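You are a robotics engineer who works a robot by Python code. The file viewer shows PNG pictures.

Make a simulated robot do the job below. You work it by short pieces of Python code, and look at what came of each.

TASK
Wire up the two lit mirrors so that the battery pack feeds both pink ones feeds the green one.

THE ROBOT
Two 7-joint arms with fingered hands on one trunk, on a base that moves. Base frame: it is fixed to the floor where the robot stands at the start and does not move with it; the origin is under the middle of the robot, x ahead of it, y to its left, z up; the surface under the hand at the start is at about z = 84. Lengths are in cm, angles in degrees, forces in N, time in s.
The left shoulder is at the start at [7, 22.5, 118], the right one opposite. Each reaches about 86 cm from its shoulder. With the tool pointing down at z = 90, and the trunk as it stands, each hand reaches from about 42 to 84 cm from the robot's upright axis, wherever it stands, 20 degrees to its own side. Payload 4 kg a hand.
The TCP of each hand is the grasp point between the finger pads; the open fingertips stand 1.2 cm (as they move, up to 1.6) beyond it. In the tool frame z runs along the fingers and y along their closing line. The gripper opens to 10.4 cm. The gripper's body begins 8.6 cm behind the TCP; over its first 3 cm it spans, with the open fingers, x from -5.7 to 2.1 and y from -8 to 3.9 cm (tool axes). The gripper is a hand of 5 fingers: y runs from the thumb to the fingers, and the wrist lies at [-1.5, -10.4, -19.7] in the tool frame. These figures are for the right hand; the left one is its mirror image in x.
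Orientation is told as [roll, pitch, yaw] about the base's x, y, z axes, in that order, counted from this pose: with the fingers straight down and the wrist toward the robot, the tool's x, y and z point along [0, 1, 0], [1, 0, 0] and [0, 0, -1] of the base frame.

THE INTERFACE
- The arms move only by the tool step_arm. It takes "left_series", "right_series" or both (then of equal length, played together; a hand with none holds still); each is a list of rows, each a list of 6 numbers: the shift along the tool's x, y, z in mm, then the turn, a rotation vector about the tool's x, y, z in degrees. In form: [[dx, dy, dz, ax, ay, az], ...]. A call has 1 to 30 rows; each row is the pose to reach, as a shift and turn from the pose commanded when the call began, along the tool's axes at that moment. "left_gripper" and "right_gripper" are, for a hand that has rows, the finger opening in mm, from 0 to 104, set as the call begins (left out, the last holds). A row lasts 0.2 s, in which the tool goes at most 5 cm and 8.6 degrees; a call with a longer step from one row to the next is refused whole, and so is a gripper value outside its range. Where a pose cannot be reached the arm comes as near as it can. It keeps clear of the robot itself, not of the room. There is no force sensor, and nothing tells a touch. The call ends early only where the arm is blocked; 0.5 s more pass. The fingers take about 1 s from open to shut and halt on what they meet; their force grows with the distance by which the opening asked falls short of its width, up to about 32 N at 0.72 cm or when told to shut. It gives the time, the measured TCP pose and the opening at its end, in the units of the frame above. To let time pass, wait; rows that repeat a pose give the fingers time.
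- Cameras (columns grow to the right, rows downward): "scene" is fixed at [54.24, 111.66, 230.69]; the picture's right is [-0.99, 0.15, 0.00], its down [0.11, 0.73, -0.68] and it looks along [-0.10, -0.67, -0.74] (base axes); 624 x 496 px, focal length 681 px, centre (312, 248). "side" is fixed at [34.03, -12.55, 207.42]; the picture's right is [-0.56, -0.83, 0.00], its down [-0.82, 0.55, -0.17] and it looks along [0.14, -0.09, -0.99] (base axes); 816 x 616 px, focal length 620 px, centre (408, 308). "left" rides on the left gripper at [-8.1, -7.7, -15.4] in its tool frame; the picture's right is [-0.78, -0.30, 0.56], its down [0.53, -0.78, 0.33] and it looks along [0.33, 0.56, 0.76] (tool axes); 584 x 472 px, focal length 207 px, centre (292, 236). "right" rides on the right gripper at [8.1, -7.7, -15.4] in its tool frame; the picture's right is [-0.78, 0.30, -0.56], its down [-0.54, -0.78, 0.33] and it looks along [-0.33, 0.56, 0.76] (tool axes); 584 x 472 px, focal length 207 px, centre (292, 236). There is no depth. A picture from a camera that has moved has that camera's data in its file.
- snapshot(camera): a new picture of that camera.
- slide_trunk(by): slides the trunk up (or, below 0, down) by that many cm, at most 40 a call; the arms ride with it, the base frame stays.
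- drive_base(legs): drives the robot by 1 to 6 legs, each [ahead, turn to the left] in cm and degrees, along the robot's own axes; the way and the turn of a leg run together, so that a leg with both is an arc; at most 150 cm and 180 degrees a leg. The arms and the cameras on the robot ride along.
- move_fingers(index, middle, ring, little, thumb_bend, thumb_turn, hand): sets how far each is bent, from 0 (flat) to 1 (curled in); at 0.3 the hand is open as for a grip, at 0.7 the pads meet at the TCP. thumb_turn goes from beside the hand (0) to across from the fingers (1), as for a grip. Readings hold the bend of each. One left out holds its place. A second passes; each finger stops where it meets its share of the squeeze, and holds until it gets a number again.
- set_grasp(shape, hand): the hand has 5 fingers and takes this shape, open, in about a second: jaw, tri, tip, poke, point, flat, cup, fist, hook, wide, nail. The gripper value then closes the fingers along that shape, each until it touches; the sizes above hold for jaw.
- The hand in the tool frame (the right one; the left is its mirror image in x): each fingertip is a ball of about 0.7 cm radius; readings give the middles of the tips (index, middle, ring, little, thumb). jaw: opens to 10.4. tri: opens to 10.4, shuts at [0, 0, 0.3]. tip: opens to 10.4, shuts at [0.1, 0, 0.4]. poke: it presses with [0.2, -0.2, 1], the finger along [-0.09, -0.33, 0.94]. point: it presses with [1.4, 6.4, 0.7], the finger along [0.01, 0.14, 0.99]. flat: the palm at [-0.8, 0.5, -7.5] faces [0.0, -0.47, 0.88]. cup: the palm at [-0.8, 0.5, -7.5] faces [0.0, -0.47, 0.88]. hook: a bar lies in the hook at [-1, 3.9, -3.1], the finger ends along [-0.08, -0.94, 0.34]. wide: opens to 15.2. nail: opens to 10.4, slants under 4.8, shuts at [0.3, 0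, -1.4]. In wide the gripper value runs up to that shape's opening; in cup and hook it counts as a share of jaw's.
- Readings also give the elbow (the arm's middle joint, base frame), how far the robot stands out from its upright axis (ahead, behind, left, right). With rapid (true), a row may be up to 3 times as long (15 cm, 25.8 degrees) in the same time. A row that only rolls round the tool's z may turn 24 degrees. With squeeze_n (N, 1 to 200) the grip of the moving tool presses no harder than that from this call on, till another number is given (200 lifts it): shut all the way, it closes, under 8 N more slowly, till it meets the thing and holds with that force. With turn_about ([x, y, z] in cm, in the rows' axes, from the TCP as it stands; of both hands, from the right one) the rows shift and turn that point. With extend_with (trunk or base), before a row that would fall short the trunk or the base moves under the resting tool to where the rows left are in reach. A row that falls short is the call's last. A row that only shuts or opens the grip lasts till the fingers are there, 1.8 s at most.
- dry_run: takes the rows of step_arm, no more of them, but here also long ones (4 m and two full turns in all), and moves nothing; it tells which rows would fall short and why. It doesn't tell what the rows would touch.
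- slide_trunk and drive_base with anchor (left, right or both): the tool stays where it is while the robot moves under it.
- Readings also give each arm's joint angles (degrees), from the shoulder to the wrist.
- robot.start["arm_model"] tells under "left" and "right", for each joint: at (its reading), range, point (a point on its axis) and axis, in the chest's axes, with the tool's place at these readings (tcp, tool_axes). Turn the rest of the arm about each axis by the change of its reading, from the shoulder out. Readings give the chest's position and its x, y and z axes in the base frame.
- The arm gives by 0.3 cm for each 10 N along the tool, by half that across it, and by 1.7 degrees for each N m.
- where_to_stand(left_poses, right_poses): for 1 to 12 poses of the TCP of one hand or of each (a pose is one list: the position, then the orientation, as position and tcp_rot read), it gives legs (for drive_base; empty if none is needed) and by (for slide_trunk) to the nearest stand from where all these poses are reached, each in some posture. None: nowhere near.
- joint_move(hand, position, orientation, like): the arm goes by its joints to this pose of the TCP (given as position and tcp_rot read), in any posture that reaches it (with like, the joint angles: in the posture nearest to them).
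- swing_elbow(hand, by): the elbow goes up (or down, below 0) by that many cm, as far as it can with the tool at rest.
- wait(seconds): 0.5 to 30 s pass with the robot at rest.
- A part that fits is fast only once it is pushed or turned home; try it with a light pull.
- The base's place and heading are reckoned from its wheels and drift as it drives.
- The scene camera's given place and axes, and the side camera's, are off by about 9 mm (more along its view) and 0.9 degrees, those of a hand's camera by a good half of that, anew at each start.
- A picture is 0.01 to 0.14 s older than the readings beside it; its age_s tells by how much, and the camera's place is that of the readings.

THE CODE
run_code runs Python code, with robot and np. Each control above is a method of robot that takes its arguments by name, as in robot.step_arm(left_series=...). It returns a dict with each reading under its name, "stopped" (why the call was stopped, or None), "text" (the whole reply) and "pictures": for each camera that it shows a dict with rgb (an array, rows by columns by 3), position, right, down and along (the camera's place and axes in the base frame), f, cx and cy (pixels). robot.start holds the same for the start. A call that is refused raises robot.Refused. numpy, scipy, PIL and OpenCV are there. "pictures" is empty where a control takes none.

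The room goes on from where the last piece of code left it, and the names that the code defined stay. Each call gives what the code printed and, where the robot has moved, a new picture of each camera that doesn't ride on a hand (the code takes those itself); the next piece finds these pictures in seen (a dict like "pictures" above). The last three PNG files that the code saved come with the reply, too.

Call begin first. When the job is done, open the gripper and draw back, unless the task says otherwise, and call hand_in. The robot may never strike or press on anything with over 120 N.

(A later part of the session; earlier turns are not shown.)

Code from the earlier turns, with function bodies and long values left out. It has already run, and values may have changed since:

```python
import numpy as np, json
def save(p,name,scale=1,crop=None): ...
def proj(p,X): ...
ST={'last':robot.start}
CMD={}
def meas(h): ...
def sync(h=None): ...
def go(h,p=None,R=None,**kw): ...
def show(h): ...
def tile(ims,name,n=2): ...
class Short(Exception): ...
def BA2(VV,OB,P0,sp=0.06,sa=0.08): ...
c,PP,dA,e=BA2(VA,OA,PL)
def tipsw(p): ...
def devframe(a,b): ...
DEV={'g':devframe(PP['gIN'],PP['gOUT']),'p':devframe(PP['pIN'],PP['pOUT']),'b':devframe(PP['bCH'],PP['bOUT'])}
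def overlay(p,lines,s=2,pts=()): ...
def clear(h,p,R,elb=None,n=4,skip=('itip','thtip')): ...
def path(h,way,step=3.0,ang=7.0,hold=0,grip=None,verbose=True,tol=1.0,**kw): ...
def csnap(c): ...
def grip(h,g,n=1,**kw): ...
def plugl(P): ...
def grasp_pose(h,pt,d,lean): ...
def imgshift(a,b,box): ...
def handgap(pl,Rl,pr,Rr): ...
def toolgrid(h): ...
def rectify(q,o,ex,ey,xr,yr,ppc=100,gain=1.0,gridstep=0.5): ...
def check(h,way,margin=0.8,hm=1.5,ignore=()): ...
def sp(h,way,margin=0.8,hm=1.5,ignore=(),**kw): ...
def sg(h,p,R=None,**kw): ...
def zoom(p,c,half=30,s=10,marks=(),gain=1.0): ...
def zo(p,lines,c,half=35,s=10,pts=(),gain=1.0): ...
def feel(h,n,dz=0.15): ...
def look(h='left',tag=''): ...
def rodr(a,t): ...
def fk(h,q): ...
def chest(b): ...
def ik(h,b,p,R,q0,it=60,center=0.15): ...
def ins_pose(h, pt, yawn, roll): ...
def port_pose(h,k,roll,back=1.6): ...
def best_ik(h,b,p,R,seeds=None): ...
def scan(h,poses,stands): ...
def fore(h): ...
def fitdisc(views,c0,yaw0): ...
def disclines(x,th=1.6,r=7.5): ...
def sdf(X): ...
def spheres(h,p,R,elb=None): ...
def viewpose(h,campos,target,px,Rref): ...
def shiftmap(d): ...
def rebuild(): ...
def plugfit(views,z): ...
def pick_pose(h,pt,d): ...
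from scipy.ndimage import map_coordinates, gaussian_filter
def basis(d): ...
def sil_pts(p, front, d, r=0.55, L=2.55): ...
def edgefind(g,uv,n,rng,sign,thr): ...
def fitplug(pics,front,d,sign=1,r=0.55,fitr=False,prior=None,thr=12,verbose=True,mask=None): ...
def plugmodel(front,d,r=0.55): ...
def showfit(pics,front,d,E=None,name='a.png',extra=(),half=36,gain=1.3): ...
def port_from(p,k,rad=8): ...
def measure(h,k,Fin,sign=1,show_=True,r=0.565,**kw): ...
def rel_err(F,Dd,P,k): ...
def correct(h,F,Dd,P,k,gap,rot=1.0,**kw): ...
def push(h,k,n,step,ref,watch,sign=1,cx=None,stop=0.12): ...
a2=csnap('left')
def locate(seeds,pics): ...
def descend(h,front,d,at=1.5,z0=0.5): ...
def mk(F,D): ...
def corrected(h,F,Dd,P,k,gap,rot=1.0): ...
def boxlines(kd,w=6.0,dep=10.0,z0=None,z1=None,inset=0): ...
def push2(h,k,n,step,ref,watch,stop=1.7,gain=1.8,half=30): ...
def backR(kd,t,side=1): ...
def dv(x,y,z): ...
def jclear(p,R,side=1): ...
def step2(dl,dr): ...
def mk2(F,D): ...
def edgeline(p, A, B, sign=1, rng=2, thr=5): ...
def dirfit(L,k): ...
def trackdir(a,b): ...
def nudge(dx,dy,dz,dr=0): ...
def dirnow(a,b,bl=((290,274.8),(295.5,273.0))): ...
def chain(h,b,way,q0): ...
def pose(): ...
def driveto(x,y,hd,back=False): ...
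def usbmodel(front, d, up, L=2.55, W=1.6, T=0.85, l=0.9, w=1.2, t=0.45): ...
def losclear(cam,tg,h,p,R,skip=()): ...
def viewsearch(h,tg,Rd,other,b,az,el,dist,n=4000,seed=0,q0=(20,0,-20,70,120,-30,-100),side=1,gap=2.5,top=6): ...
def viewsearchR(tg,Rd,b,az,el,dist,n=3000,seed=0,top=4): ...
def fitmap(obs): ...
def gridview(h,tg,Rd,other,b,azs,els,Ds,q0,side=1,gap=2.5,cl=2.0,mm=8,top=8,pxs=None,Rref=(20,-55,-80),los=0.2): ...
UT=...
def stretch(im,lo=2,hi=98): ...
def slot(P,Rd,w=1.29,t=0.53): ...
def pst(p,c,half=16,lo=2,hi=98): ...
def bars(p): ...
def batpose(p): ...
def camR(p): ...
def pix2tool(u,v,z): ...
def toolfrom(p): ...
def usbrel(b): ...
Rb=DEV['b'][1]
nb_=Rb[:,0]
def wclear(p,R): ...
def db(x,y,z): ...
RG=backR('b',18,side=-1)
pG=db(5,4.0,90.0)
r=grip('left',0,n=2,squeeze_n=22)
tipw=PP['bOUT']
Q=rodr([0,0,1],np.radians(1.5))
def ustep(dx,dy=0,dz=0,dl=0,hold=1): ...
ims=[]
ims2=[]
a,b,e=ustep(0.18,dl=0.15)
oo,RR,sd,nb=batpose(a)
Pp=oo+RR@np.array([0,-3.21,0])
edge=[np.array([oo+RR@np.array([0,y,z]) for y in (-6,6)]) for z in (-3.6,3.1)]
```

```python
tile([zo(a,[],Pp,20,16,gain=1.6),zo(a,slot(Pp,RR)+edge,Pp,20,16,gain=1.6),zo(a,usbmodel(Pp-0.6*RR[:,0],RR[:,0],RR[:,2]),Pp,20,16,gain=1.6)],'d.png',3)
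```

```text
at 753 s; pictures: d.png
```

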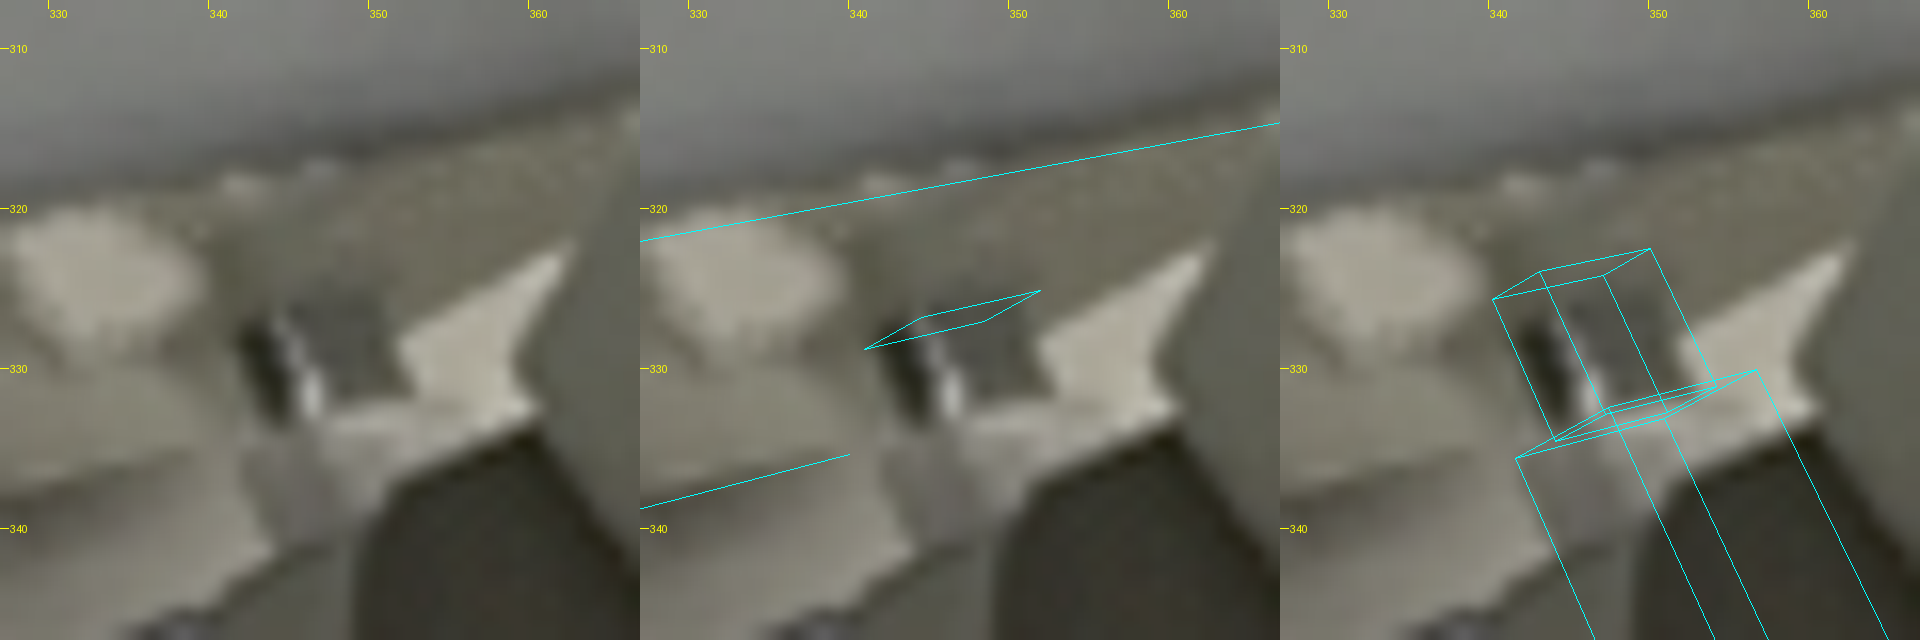

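```python
def gapnow(a):
    oo,RR,sd,nb=batpose(a); Pp=oo+RR@np.array([0,-3.21,0]); g=gaussian_filter(a['rgb'].astype(float).mean(2),0.4)
    ts=np.arange(-0.2,1.1,0.02); I=0
    for y in (-0.1,0.1,0.3):
        uv=proj(a,Pp[None]+(-ts[:,None])*RR[:,0]+y*RR[:,1]+0.3*RR[:,2])-0.5; I=I+map_coordinates(g,[uv[:,1],uv[:,0]],order=3)/3
    G=I[4:]-I[:-4]; j=G.argmax(); return round(ts[j+2],2),round(G[j])
print(gapnow(a))
def ustep(dx,dy=0,dz=0,dl=0,hold=1):
    if dl: go('left',CMD['left'][0]-dl*nb_,verbose=False)
    go('right',CMD['right'][0]+Rb@np.array([dx,dy,dz]),hold=hold,verbose=False); a=csnap('left'); b=csnap('right')
    print((Rb.T@(CMD['right'][0]-PP['bOUT'])).round(2),end=' '); e,ang=usbrel(b); print('      GAP',gapnow(a),'Llag',Rb.T@(meas('left')[0]-CMD['left'][0]),b['tips'][0],b['tips'][4])
    ims.append(zoom(a,(348,333),16,11,gain=1.8)); ims2.append(zoom(b,(304,267),22,8,gain=1.8)); return a,b,e
ims=[];ims2=[]
a,b,e=ustep(0,-0.05,0.12); a,b,e=ustep(0,0,0.12); a,b,e=ustep(0.05,0,0.1,dl=0.1); a,b,e=ustep(0.05,0,-0.14,dl=0.1)
tile(ims+ims2,'a.png',4)
```

```text
(np.float64(0.64), 40)
[-1.56 -0.18 -1.05] tip rel [ 0.54  0.03 -0.06] r,p,y [ 0.2 -0.2 -1.6] res 0.07 4 lag [-0.28  0.03 -0.12] bat [ 0.29 -0.08  0.04] 1.04
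      GAP (np.float64(0.64), 45) Llag [0.22 0.24 0.15] [0.35, 1.24, -1.32] [0.18, -1.33, -1.55]
[-1.56 -0.18 -0.93] tip rel [ 0.54  0.03 -0.02] r,p,y [ 0.1 -0.1 -1.7] res 0.07 4 lag [-0.27  0.03 -0.19] bat [ 0.42 -0.04  0.11] 1.04
      GAP (np.float64(0.64), 47) Llag [0.24 0.24 0.17] [0.35, 1.24, -1.32] [0.18, -1.33, -1.55]
[-1.51 -0.18 -0.83] tip rel [0.55 0.04 0.01] r,p,y [ 0.2 -0.2 -1.7] res 0.07 4 lag [-0.4  -0.02 -0.24] bat [ 0.5  -0.13  0.14] 1.02
      GAP (np.float64(0.66), 41) Llag [0.35 0.25 0.18] [0.27, 1.21, -1.42] [0.18, -1.33, -1.55]
[-1.46 -0.18 -0.97] tip rel [ 0.58  0.05 -0.  ] r,p,y [ 0.2  0.1 -1.6] res 0.06 4 lag [-0.55 -0.05 -0.28] bat [ 0.37 -0.15  0.  ] 1.03
      GAP (np.float64(0.64), 41) Llag [0.38 0.24 0.17] [0.27, 1.21, -1.42] [0.18, -1.33, -1.55]
at 757 s; pictures: scene, side, a.png
```

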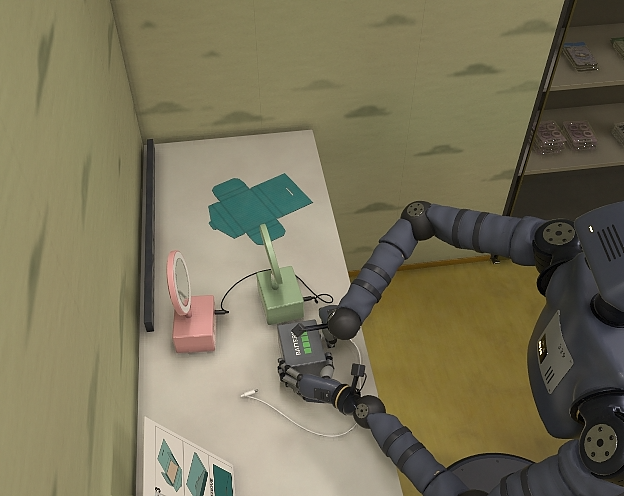

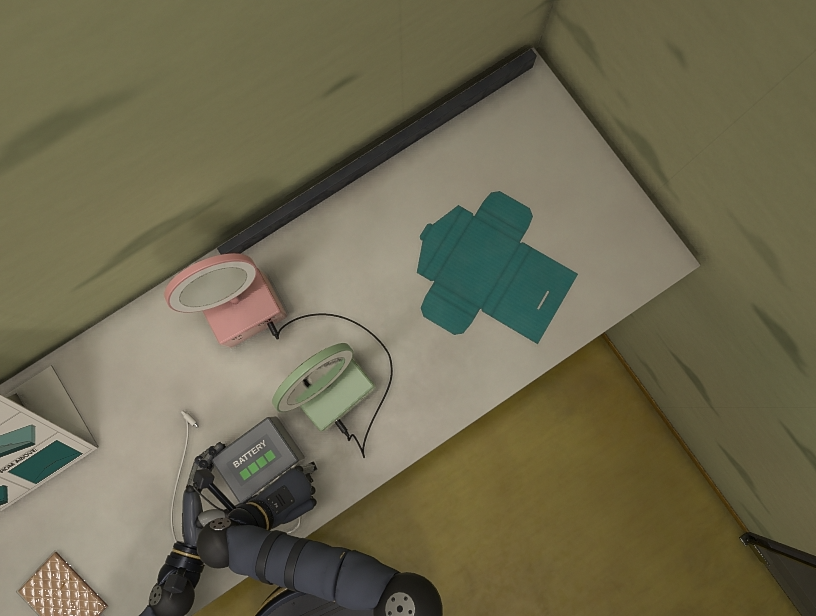

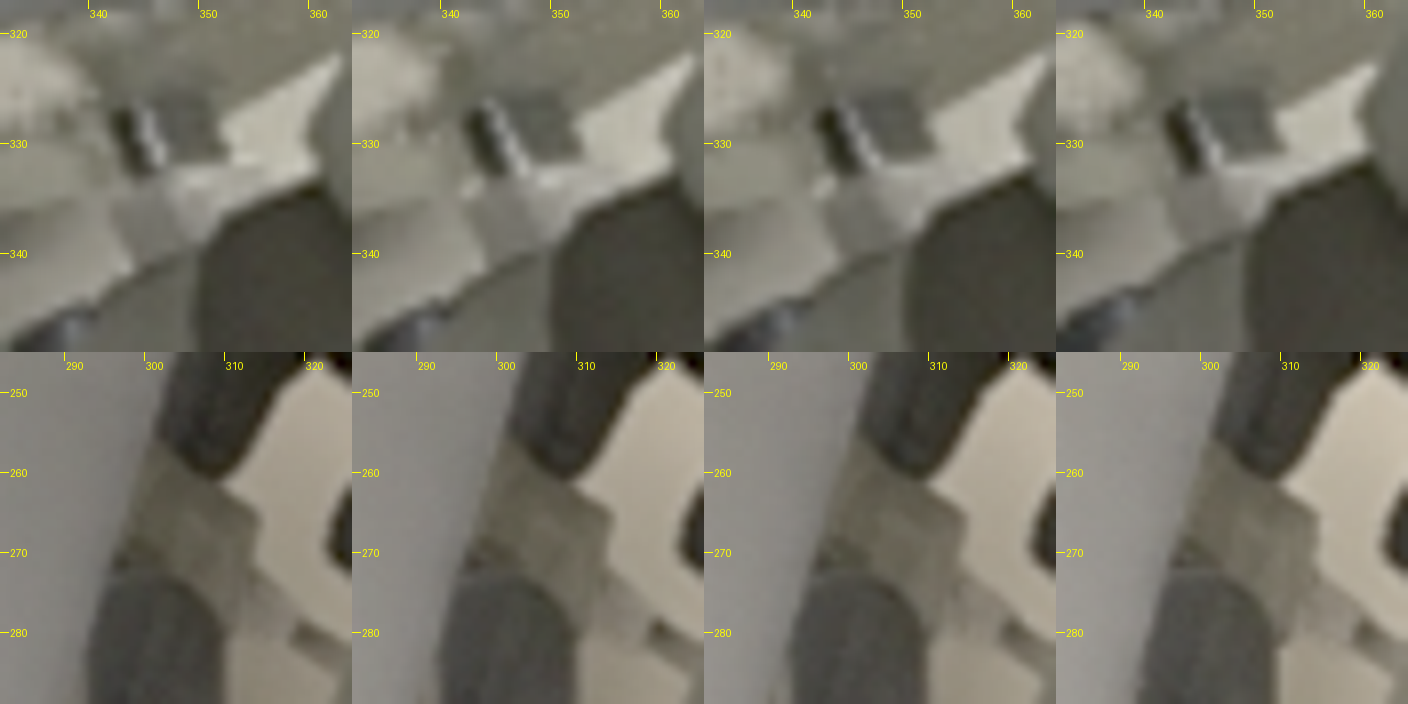

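```python
tipw=meas('right')[0]+meas('right')[1]@UT[0]+0.6*nb_; Q=rodr([0,0,1],np.radians(1.5)); go('right',tipw+Q@(CMD['right'][0]-tipw),Q@CMD['right'][1],hold=1,verbose=False)
ims=[];ims2=[]
a,b,e=ustep(0,0.18,0); a,b,e=ustep(0,-0.18,-0.15); a,b,e=ustep(0,-0.2,0.12); a,b,e=ustep(0,0.2,0.03)
tile(ims+ims2,'e.png',4)
```

```text
[-1.46 -0.05 -0.97] tip rel [ 0.62  0.12 -0.01] r,p,y [-0.  -0.3 -0.3] res 0.05 4 lag [-0.52 -0.18 -0.31] bat [ 0.41 -0.25 -0.04] 1.06
      GAP (np.float64(0.58), 42) Llag [0.38 0.23 0.14] [0.27, 1.21, -1.42] [0.18, -1.33, -1.55]
[-1.46 -0.23 -1.12] tip rel [ 0.7   0.16 -0.05] r,p,y [ 0.1 -0.3 -0.2] res 0.05 4 lag [-0.23  0.13 -0.13] bat [ 0.46 -0.25  0.01] 1.05
      GAP (np.float64(0.5), 37) Llag [0.37 0.22 0.15] [0.27, 1.21, -1.42] [0.31, -1.55, -1.51]
[-1.46 -0.43 -1.  ] tip rel [ 0.71  0.09 -0.  ] r,p,y [ 0.1 -0.3 -0. ] res 0.05 4 lag [-0.27  0.16 -0.19] bat [ 0.31 -0.16 -0.02] 1.05
      GAP (np.float64(0.48), 37) Llag [0.37 0.23 0.14] [0.35, 1.12, -1.39] [0.31, -1.55, -1.51]
[-1.46 -0.23 -0.97] tip rel [0.71 0.11 0.02] r,p,y [ 0.1 -0.3 -0.1] res 0.05 4 lag [-0.27 -0.02 -0.2 ] bat [ 0.31 -0.16 -0.01] 1.05
      GAP (np.float64(0.48), 38) Llag [0.37 0.23 0.14] [0.29, 1.26, -1.32] [0.31, -1.55, -1.51]
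at 760 s; pictures: scene, side, e.png
```

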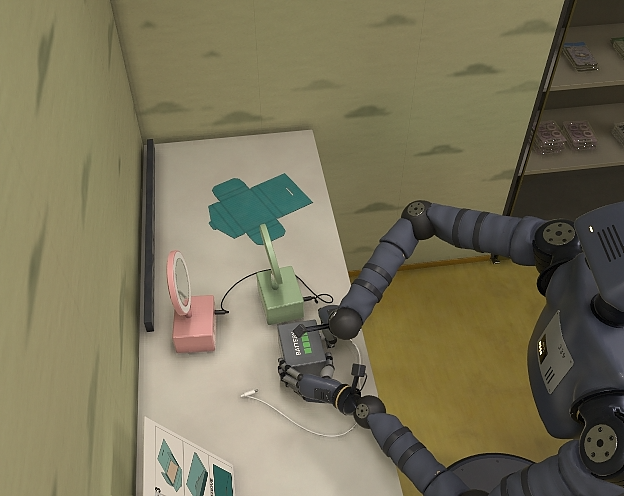

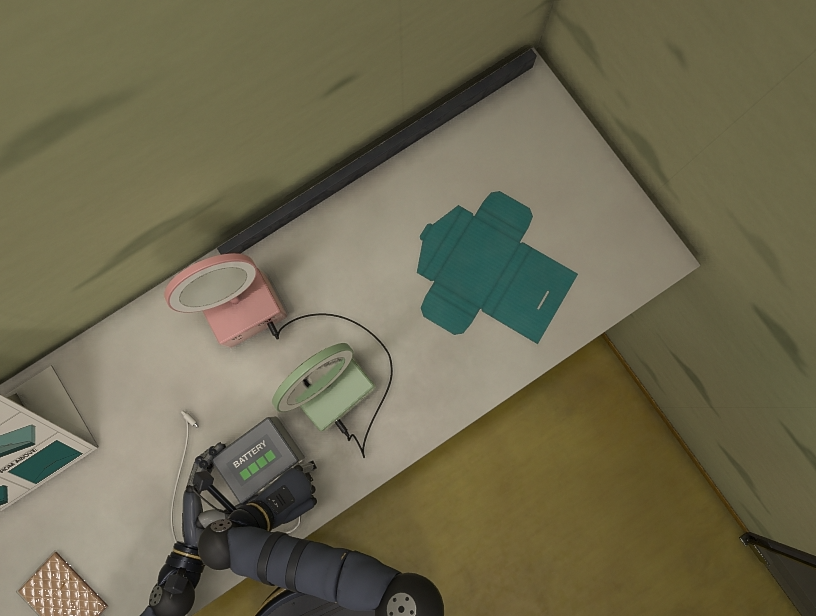

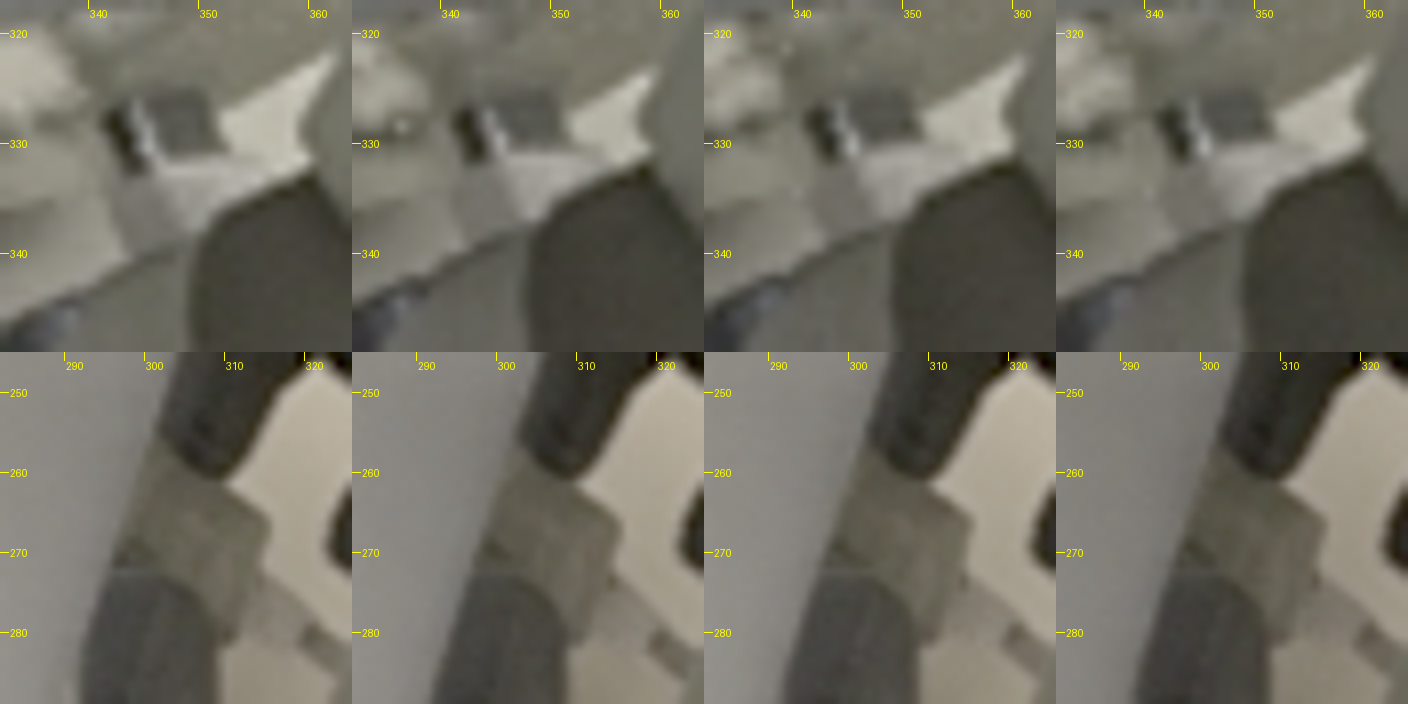

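```python
import inspect
print(Rb, nb_, UT)
print(meas('right'), CMD['right'])
```

```text
[[ 1.   -0.01  0.  ]
 [ 0.01  1.    0.  ]
 [ 0.    0.    1.  ]] [1.   0.01 0.  ] [array([ 1.94,  0.  , -1.2 ]), array([[ 1.,  0.,  0.],
       [ 0., -1.,  0.],
       [ 0.,  0., -1.]])]
(array([37.12, 12.04, 86.88]), array([[ 1.  ,  0.04,  0.  ],
       [ 0.04, -1.  , -0.  ],
       [ 0.  ,  0.  , -1.  ]])) (array([37.39, 12.06, 87.08]), array([[ 1.  ,  0.03,  0.  ],
       [ 0.03, -1.  ,  0.  ],
       [ 0.  ,  0.  , -1.  ]]))
at 760 s; pictures: none, as the robot has not moved
```

```python
ims=[];ims2=[]
a,b,e=ustep(0.15,0.1,0,0.1)
a,b,e=ustep(0.12,0.0,-0.08,0.05)
tile(ims+ims2,'u1.png',2)
```

```text
[-1.31 -0.13 -0.97] tip rel [0.78 0.17 0.04] r,p,y [-0.  -0.2 -0.3] res 0.05 4 lag [-0.49  0.01 -0.21] bat [ 0.37 -0.27  0.02] 1.05
      GAP (np.float64(0.44), 37) Llag [0.44 0.23 0.14] [0.29, 1.26, -1.32] [0.31, -1.55, -1.51]
[-1.19 -0.13 -1.05] tip rel [ 0.89  0.15 -0.04] r,p,y [ 0.1 -0.2 -0.4] res 0.05 4 lag [-0.54 -0.06 -0.16] bat [ 0.33 -0.22 -0.02] 1.08
      GAP (np.float64(0.34), 34) Llag [0.67 0.22 0.09] [0.29, 1.26, -1.32] [0.25, -1.44, -1.48]
at 762 s; pictures: scene, side, u1.png
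```

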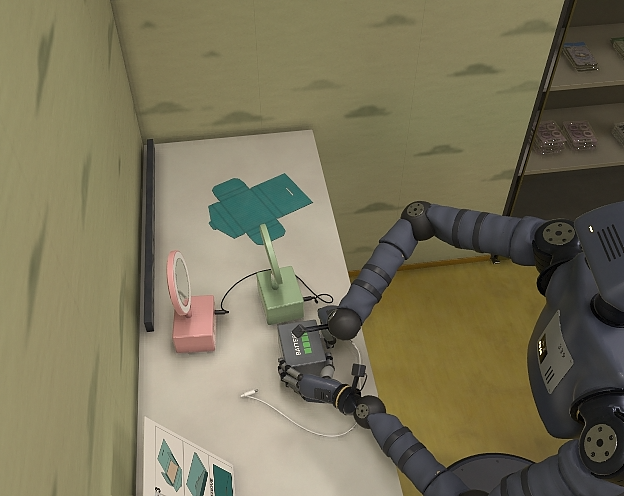

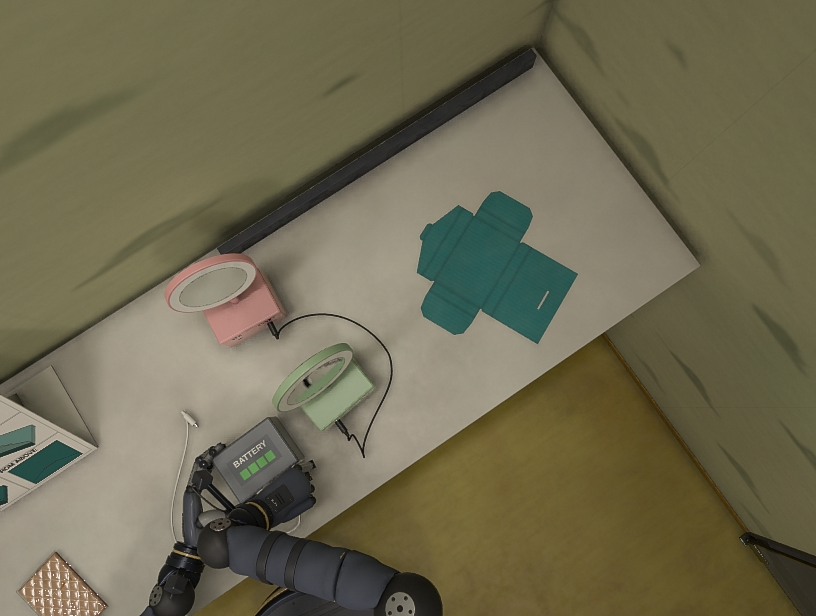

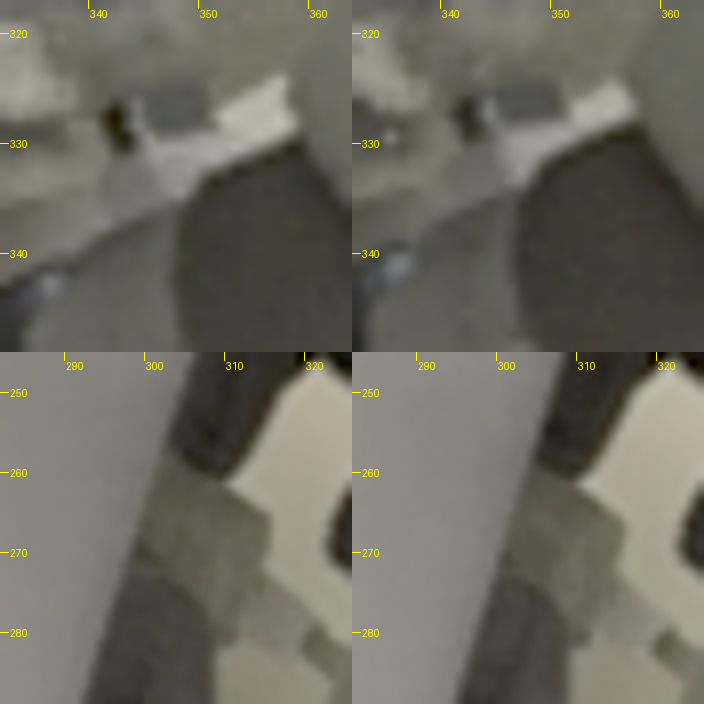

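```python
tile([zoom(a,(348,333),45,7,gain=1.8),zoom(b,(304,267),60,5,gain=1.8)],'u2.png',2)
save(a,'ua.png'); save(b,'ub.png')
```

```text
at 762 s; pictures: u2.png, ua.png, ub.png
```

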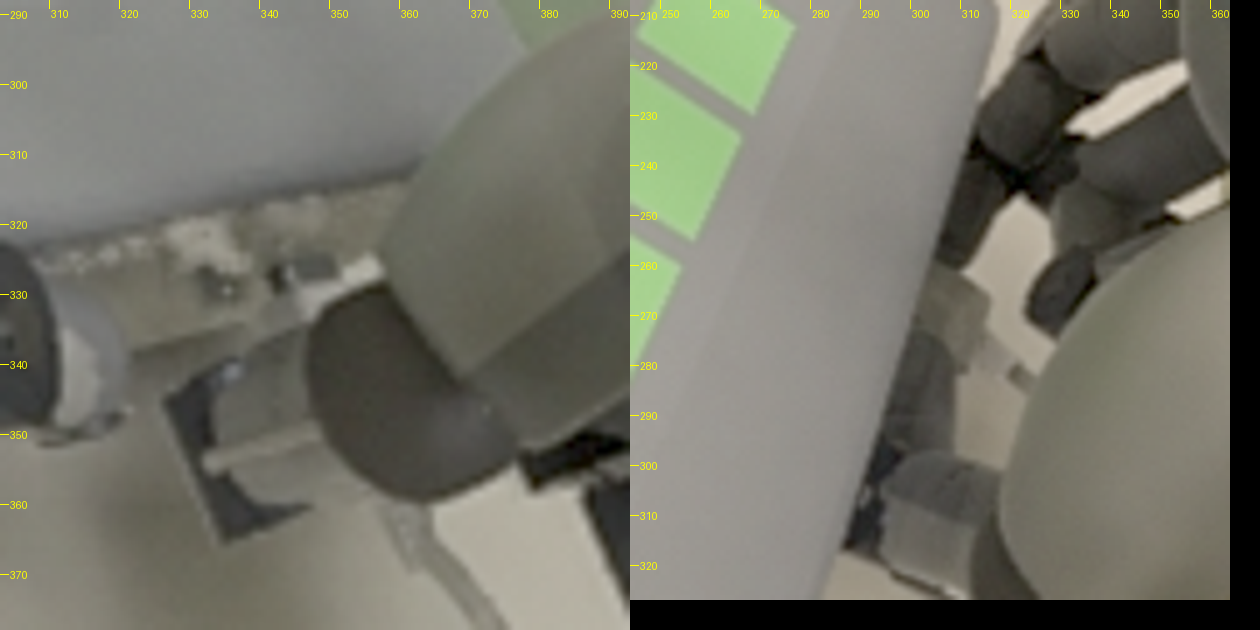

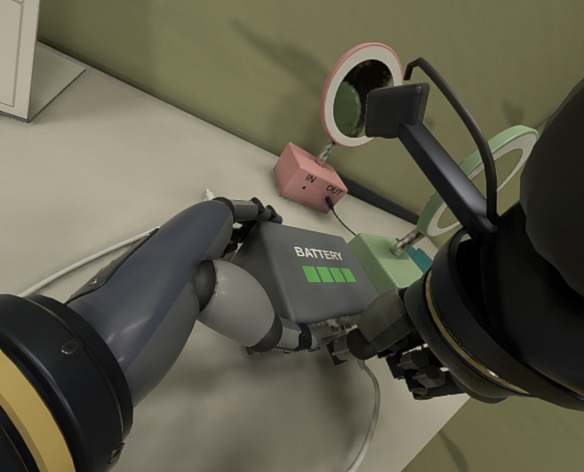

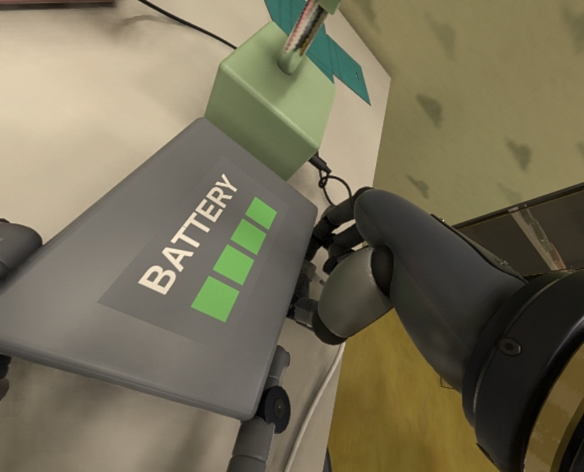

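```python
ims=[];ims2=[]
a,b,e=ustep(0.1,-0.1,0,0.0)
a,b,e=ustep(0.1,0.0,0.1,0.0)
tile(ims+ims2,'u3.png',2)
```

```text
[-1.09 -0.23 -1.05] tip rel [ 0.92  0.11 -0.  ] r,p,y [ 0.1 -0.2 -0.6] res 0.05 4 lag [-0.45 -0.04 -0.23] bat [ 0.36 -0.25 -0.02] 1.08
      GAP (np.float64(0.32), 36) Llag [0.65 0.22 0.1 ] [0.29, 1.26, -1.32] [0.17, -1.42, -1.59]
[-0.99 -0.23 -0.95] tip rel [ 0.94  0.12 -0.  ] r,p,y [ 0.1 -0.2 -0.8] res 0.05 4 lag [-0.52 -0.05 -0.32] bat [ 0.38 -0.08 -0.07] 1.08
      GAP (np.float64(0.28), 43) Llag [0.64 0.22 0.1 ] [0.29, 1.26, -1.32] [0.17, -1.42, -1.59]
at 763 s; pictures: scene, side, u3.png
```

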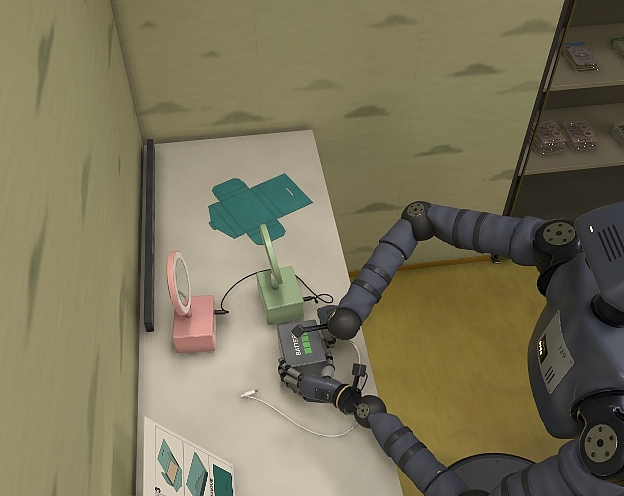

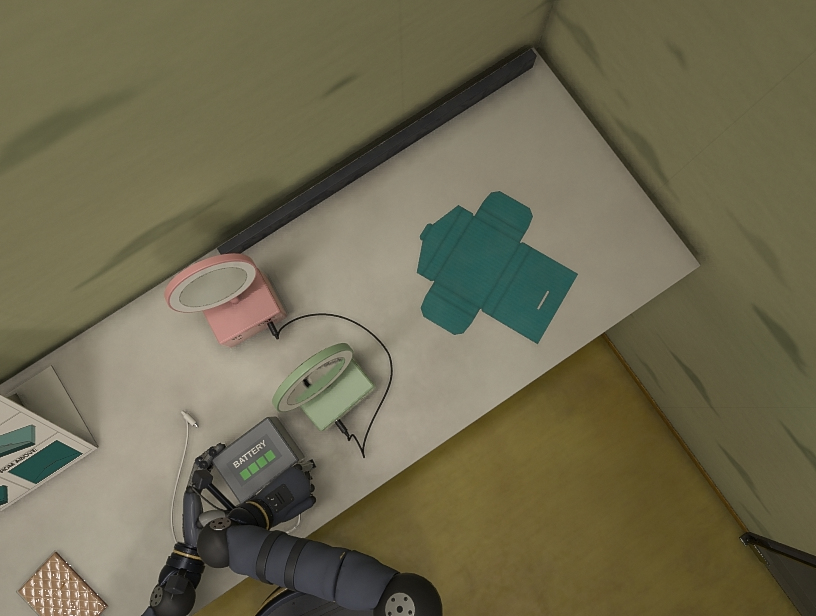

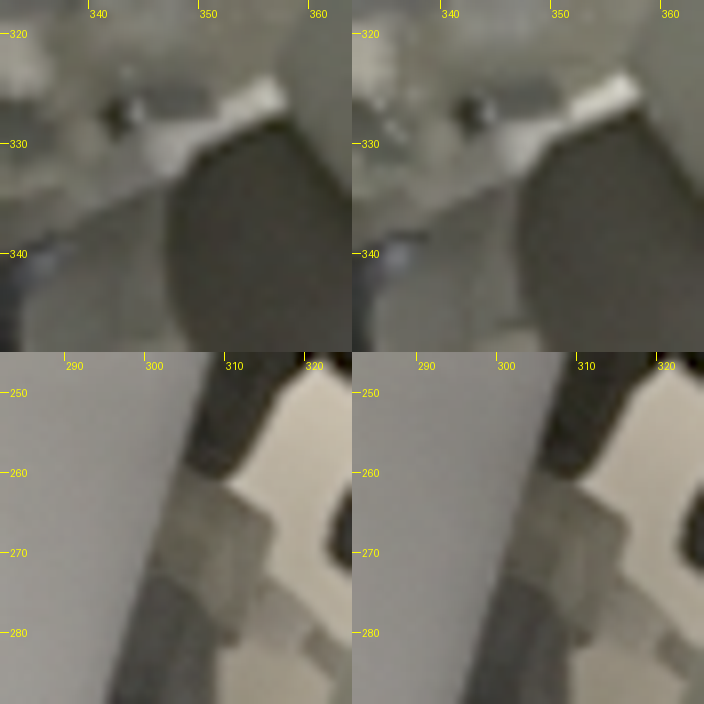

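```python
ims=[];ims2=[]
a,b,e=ustep(-0.25,0.0,-0.1,-0.25)
a,b,e=ustep(-0.25,0.0,-0.05,-0.25)
tile(ims+ims2,'u4.png',2)
tile([zoom(a,(348,333),45,7,gain=1.8),zoom(b,(304,267),60,5,gain=1.8)],'u5.png',2)
```

```text
[-1.24 -0.23 -1.05] tip rel [0.92 0.13 0.01] r,p,y [ 0.1 -0.3 -0.9] res 0.05 4 lag [-0.27 -0.03 -0.21] bat [ 0.45 -0.3   0.07] 1.07
      GAP (np.float64(0.34), 39) Llag [0.43 0.21 0.11] [0.29, 1.26, -1.32] [0.3, -1.55, -1.49]
[-1.49 -0.23 -1.1 ] tip rel [0.82 0.17 0.03] r,p,y [ 0.1 -0.7 -0.8] res 0.06 4 lag [-0.14  0.14  0.02] bat [ 0.42 -0.19  0.04] 1.07
      GAP (np.float64(0.34), 38) Llag [0.12 0.25 0.15] [0.29, 1.26, -1.32] [0.3, -1.55, -1.49]
at 766 s; pictures: scene, side, u4.png, u5.png
```

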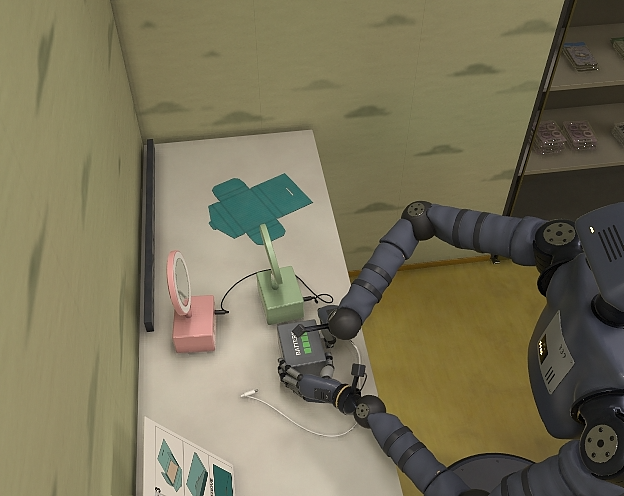

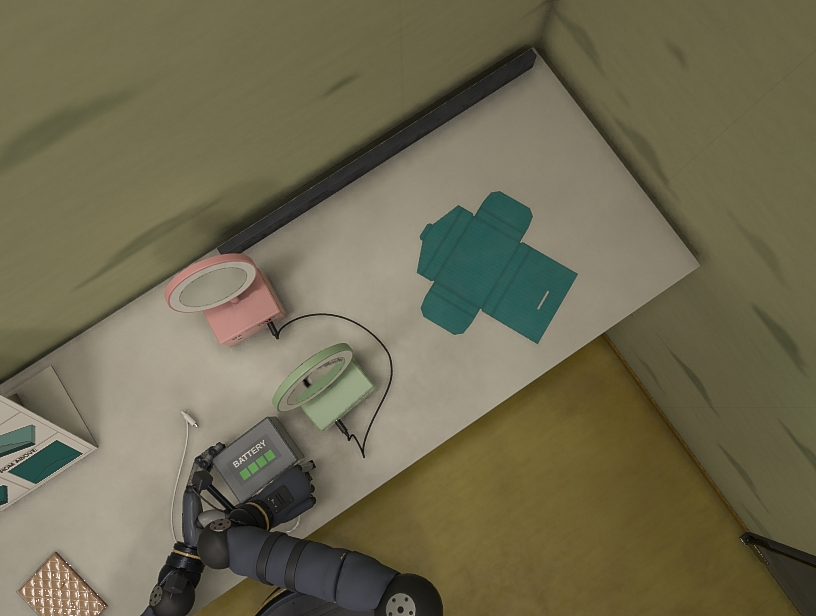

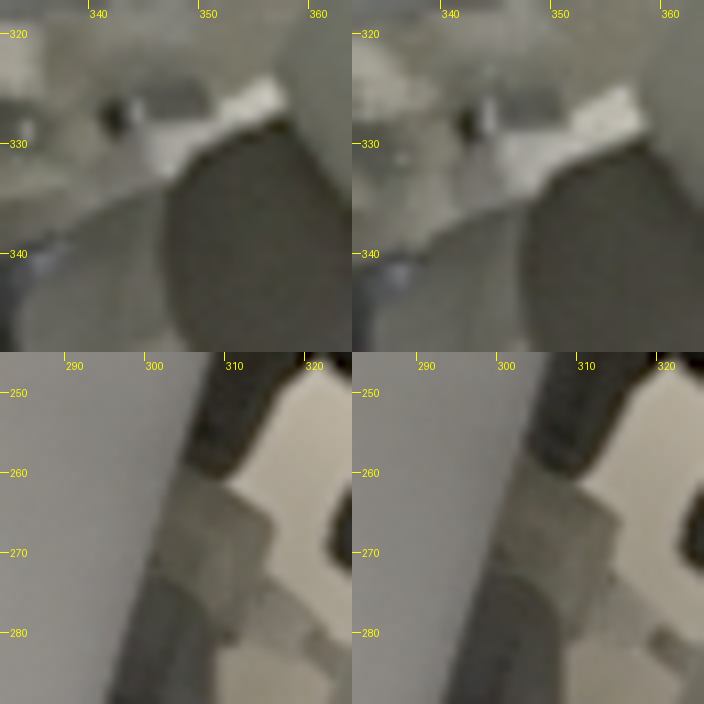

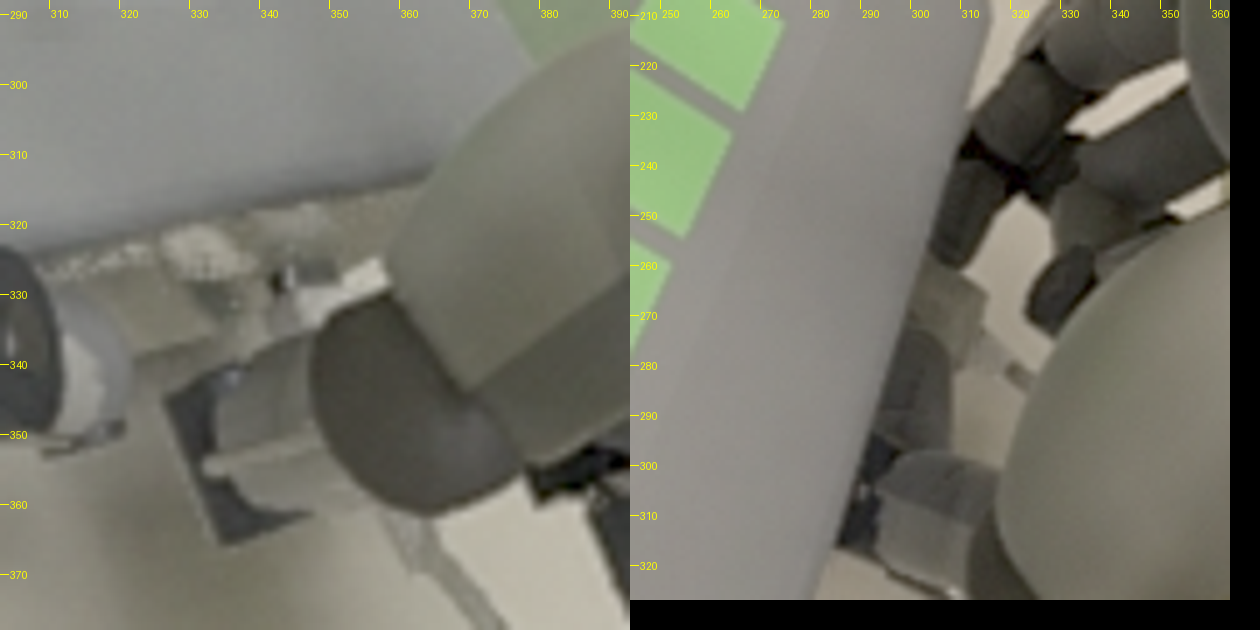

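```python
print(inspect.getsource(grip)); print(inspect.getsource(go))
p0,R0=CMD['right'][0].copy(),CMD['right'][1].copy()
grip('right',22,3)
a=csnap('left'); b=csnap('right'); print(gapnow(a), b['tips'][0],b['tips'][4],ST['last']['right_opening'])
go('right',CMD['right'][0]+Rb@np.array([-1.0,0,0]),verbose=False)
a2=csnap('left'); b2=csnap('right'); print(gapnow(a2))
tile([zoom(a,(348,333),22,12,gain=1.8),zoom(b,(304,267),33,8,gain=1.8),zoom(a2,(348,333),22,12,gain=1.8),zoom(b2,(304,267),33,8,gain=1.8)],'u6.png',2)
```

```text
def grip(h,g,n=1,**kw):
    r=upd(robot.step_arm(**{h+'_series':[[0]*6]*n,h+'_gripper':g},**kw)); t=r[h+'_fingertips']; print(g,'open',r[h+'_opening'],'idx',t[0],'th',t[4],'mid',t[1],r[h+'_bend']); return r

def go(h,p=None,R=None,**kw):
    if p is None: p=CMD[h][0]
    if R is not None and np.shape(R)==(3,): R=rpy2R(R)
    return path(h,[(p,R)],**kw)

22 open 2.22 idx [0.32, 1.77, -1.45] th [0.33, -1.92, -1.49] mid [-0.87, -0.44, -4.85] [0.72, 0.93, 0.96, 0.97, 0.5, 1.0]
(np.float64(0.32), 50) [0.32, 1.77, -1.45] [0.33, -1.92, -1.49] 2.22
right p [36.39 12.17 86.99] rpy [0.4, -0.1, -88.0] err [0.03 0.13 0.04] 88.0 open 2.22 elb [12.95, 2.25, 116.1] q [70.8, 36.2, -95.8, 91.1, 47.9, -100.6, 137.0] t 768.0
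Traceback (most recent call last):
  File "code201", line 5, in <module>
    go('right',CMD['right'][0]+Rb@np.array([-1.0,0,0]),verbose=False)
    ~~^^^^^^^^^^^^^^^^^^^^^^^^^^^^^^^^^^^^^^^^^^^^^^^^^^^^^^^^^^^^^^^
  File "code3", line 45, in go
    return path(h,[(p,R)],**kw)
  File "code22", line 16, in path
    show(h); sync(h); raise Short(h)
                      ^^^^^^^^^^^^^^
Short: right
at 768 s; pictures: scene, side
```

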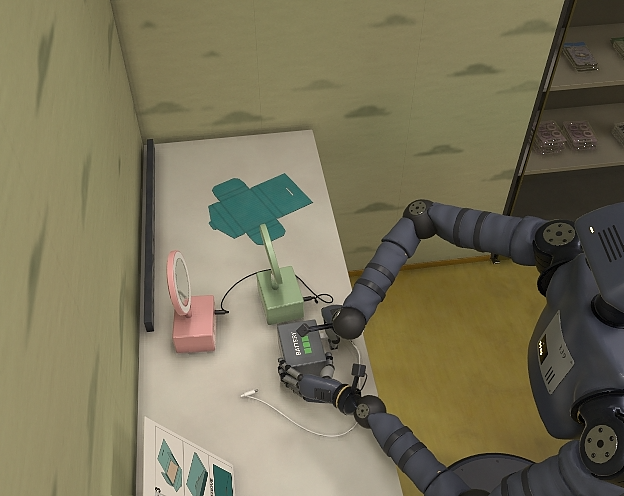

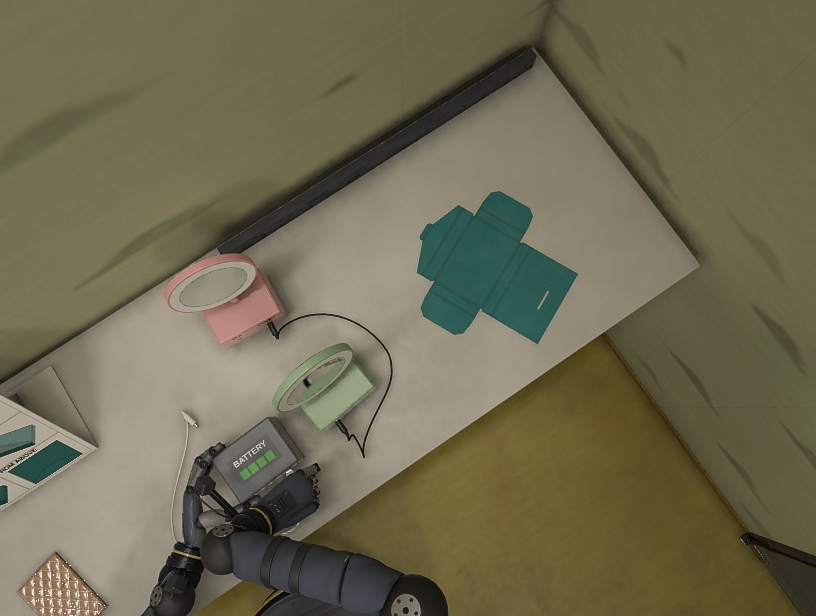

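```python
print(ST['last'].get('text','')[:600])
a2=csnap('left'); b2=csnap('right'); print(gapnow(a2))
tile([zoom(a,(348,333),22,12,gain=1.8),zoom(b,(304,267),33,8,gain=1.8),zoom(a2,(348,333),22,12,gain=1.8),zoom(b2,(304,267),33,8,gain=1.8)],'u6.png',2)
print({k:v['range'] for k,v in robot.start['arm_model']['right'].items() if isinstance(v,dict) and 'range' in v} if isinstance(robot.start['arm_model']['right'],dict) else robot.start['arm_model']['right'])
```

```text
clock: 768.0
left_position: [43.55, 19.64, 90.13]
left_tcp_rot: [-71.8, -1.8, 1.8]
left_opening: 9.96
left_shape: wide
left_bend: [0.29, 0.3, 0.3, 0.31, 0.4, 0.98]
left_fingertips: [[-0.64, 6.32, -0.03], [1.1, 6.03, 0.3], [2.75, 6.01, -0.02], [4.26, 5.73, -1.88], [0.05, -5.27, 0.18]]
left_joint angles: [32.6, 3.0, -58.4, 70.4, -20.8, -16.4, 128.9]
left_elbow: [17.3, 65.32, 97.96]
right_position: [36.39, 12.17, 86.99]
right_tcp_rot: [0.4, -0.1, -88.0]
right_opening: 2.22
right_shape: nail
right_bend: [0.72, 0.93, 0.95, 0.96, 0.5, 1.0]
right_fingertips: [[0.32, 1.77, -1.45], [-0.87, -0.44, -4.85
(np.float64(0.34), 55)
{}
at 768 s; pictures: u6.png
```

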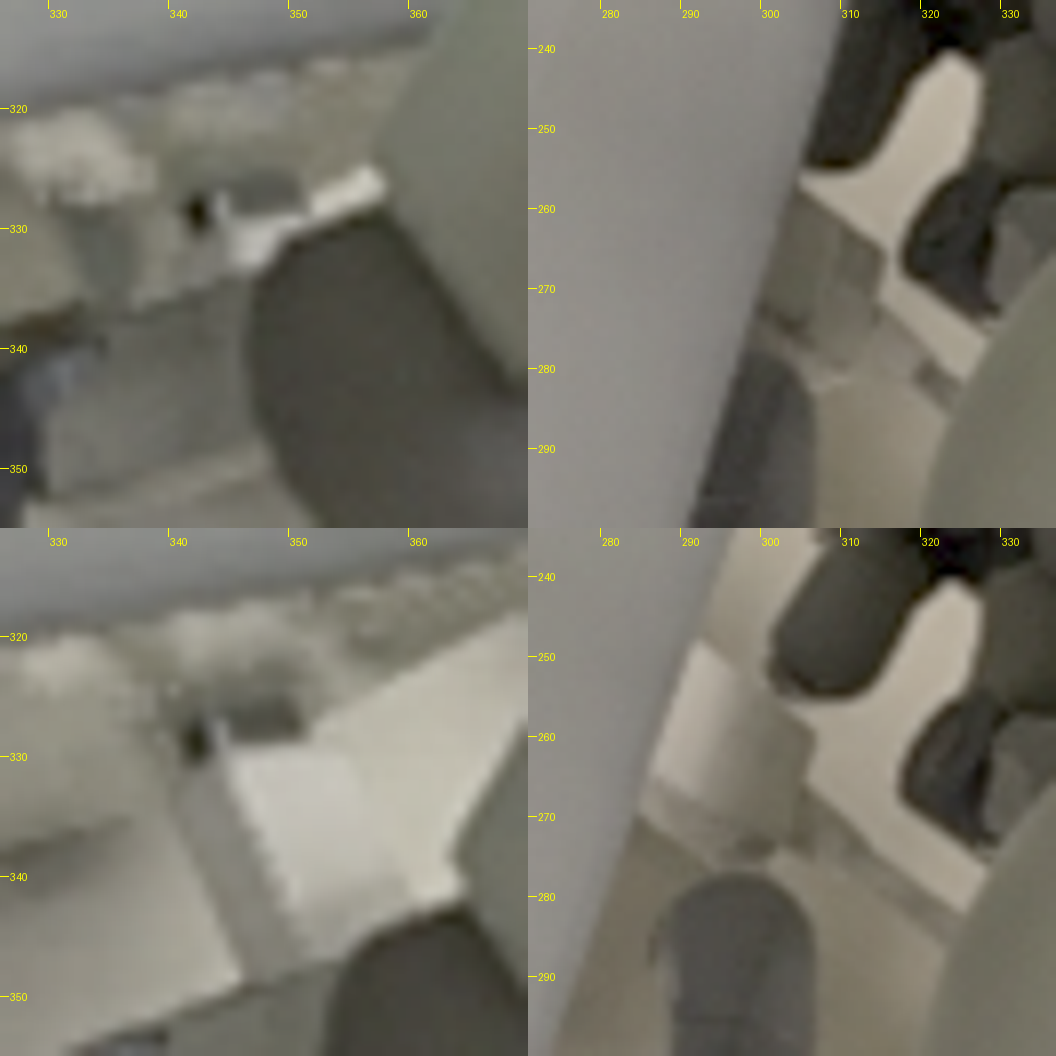

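```python
R0=np.array([[0,1,0],[1,0,0],[0,0,-1.]])
sync('right'); print(meas('right'),CMD['right'])
import types
used=set()
for n,f in list(globals().items()):
    if isinstance(f,types.FunctionType) and f.__code__.co_filename.startswith('code'):
        def names(c):
            s=set(c.co_names)
            for k in c.co_consts:
                if isinstance(k,types.CodeType): s|=names(k)
            return s
        used|={x for x in names(f.__code__) if x in globals() and not callable(globals()[x]) and not isinstance(globals()[x],types.ModuleType)}
print(sorted(used))
```

```text
(array([36.39, 12.17, 86.99]), array([[ 1.  ,  0.03,  0.01],
       [ 0.03, -1.  , -0.  ],
       [ 0.01,  0.  , -1.  ]])) (array([36.39, 12.17, 86.99]), array([[ 1.  ,  0.03,  0.01],
       [ 0.03, -1.  , -0.  ],
       [ 0.01,  0.  , -1.  ]]))
['AMn', 'BM', 'CAL', 'CAMT', 'CMD', 'DEV', 'Fin', 'HN', 'HS', 'JN', 'JS', 'L2', 'OTHER', 'P', 'PC', 'PIN', 'PINCH', 'PP', 'R0', 'Rb', 'Rc', 'Rd', 'ST', 'T', 'UT', 'WN', 'WS', 'ZT', 'b', 'b0', 'ims', 'ims2', 'k', 'nb_', 'new', 'nn', 'r_', 'robot', 'tc', 'x']
at 768 s; pictures: none, as the robot has not moved
```

```python
def usbshow(p,gap,half=25,s=14,dy=0,dz=0,lines=True):
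    oo,RR,sd,nb=batpose(p); Pp=oo+RR@np.array([0,-3.21,0]); F=Pp-gap*RR[:,0]+dy*RR[:,1]+dz*RR[:,2]
    L=usbmodel(F,RR[:,0],RR[:,2]); c=proj(p,F-1.0*RR[:,0])
    print('port',Pp.round(2),'yaw',np.degrees(np.arctan2(RR[1,0],RR[0,0])).round(1))
    return zoom(p,c,half,s,marks=[proj(p,l) for l in L[:6]] if lines else (),gain=1.6)
tile([usbshow(a2,0.33,20,14),usbshow(a2,0.33,20,14,lines=False),usbshow(b2,0.33,28,10),usbshow(b2,0.33,28,10,lines=False)],'u7.png',2)
```

```text
port [39.23 12.12 88.01] yaw 2.5
port [39.23 12.12 88.01] yaw 2.5
port [39.17 12.09 88.07] yaw 2.8
port [39.17 12.09 88.07] yaw 2.8
at 768 s; pictures: u7.png
```

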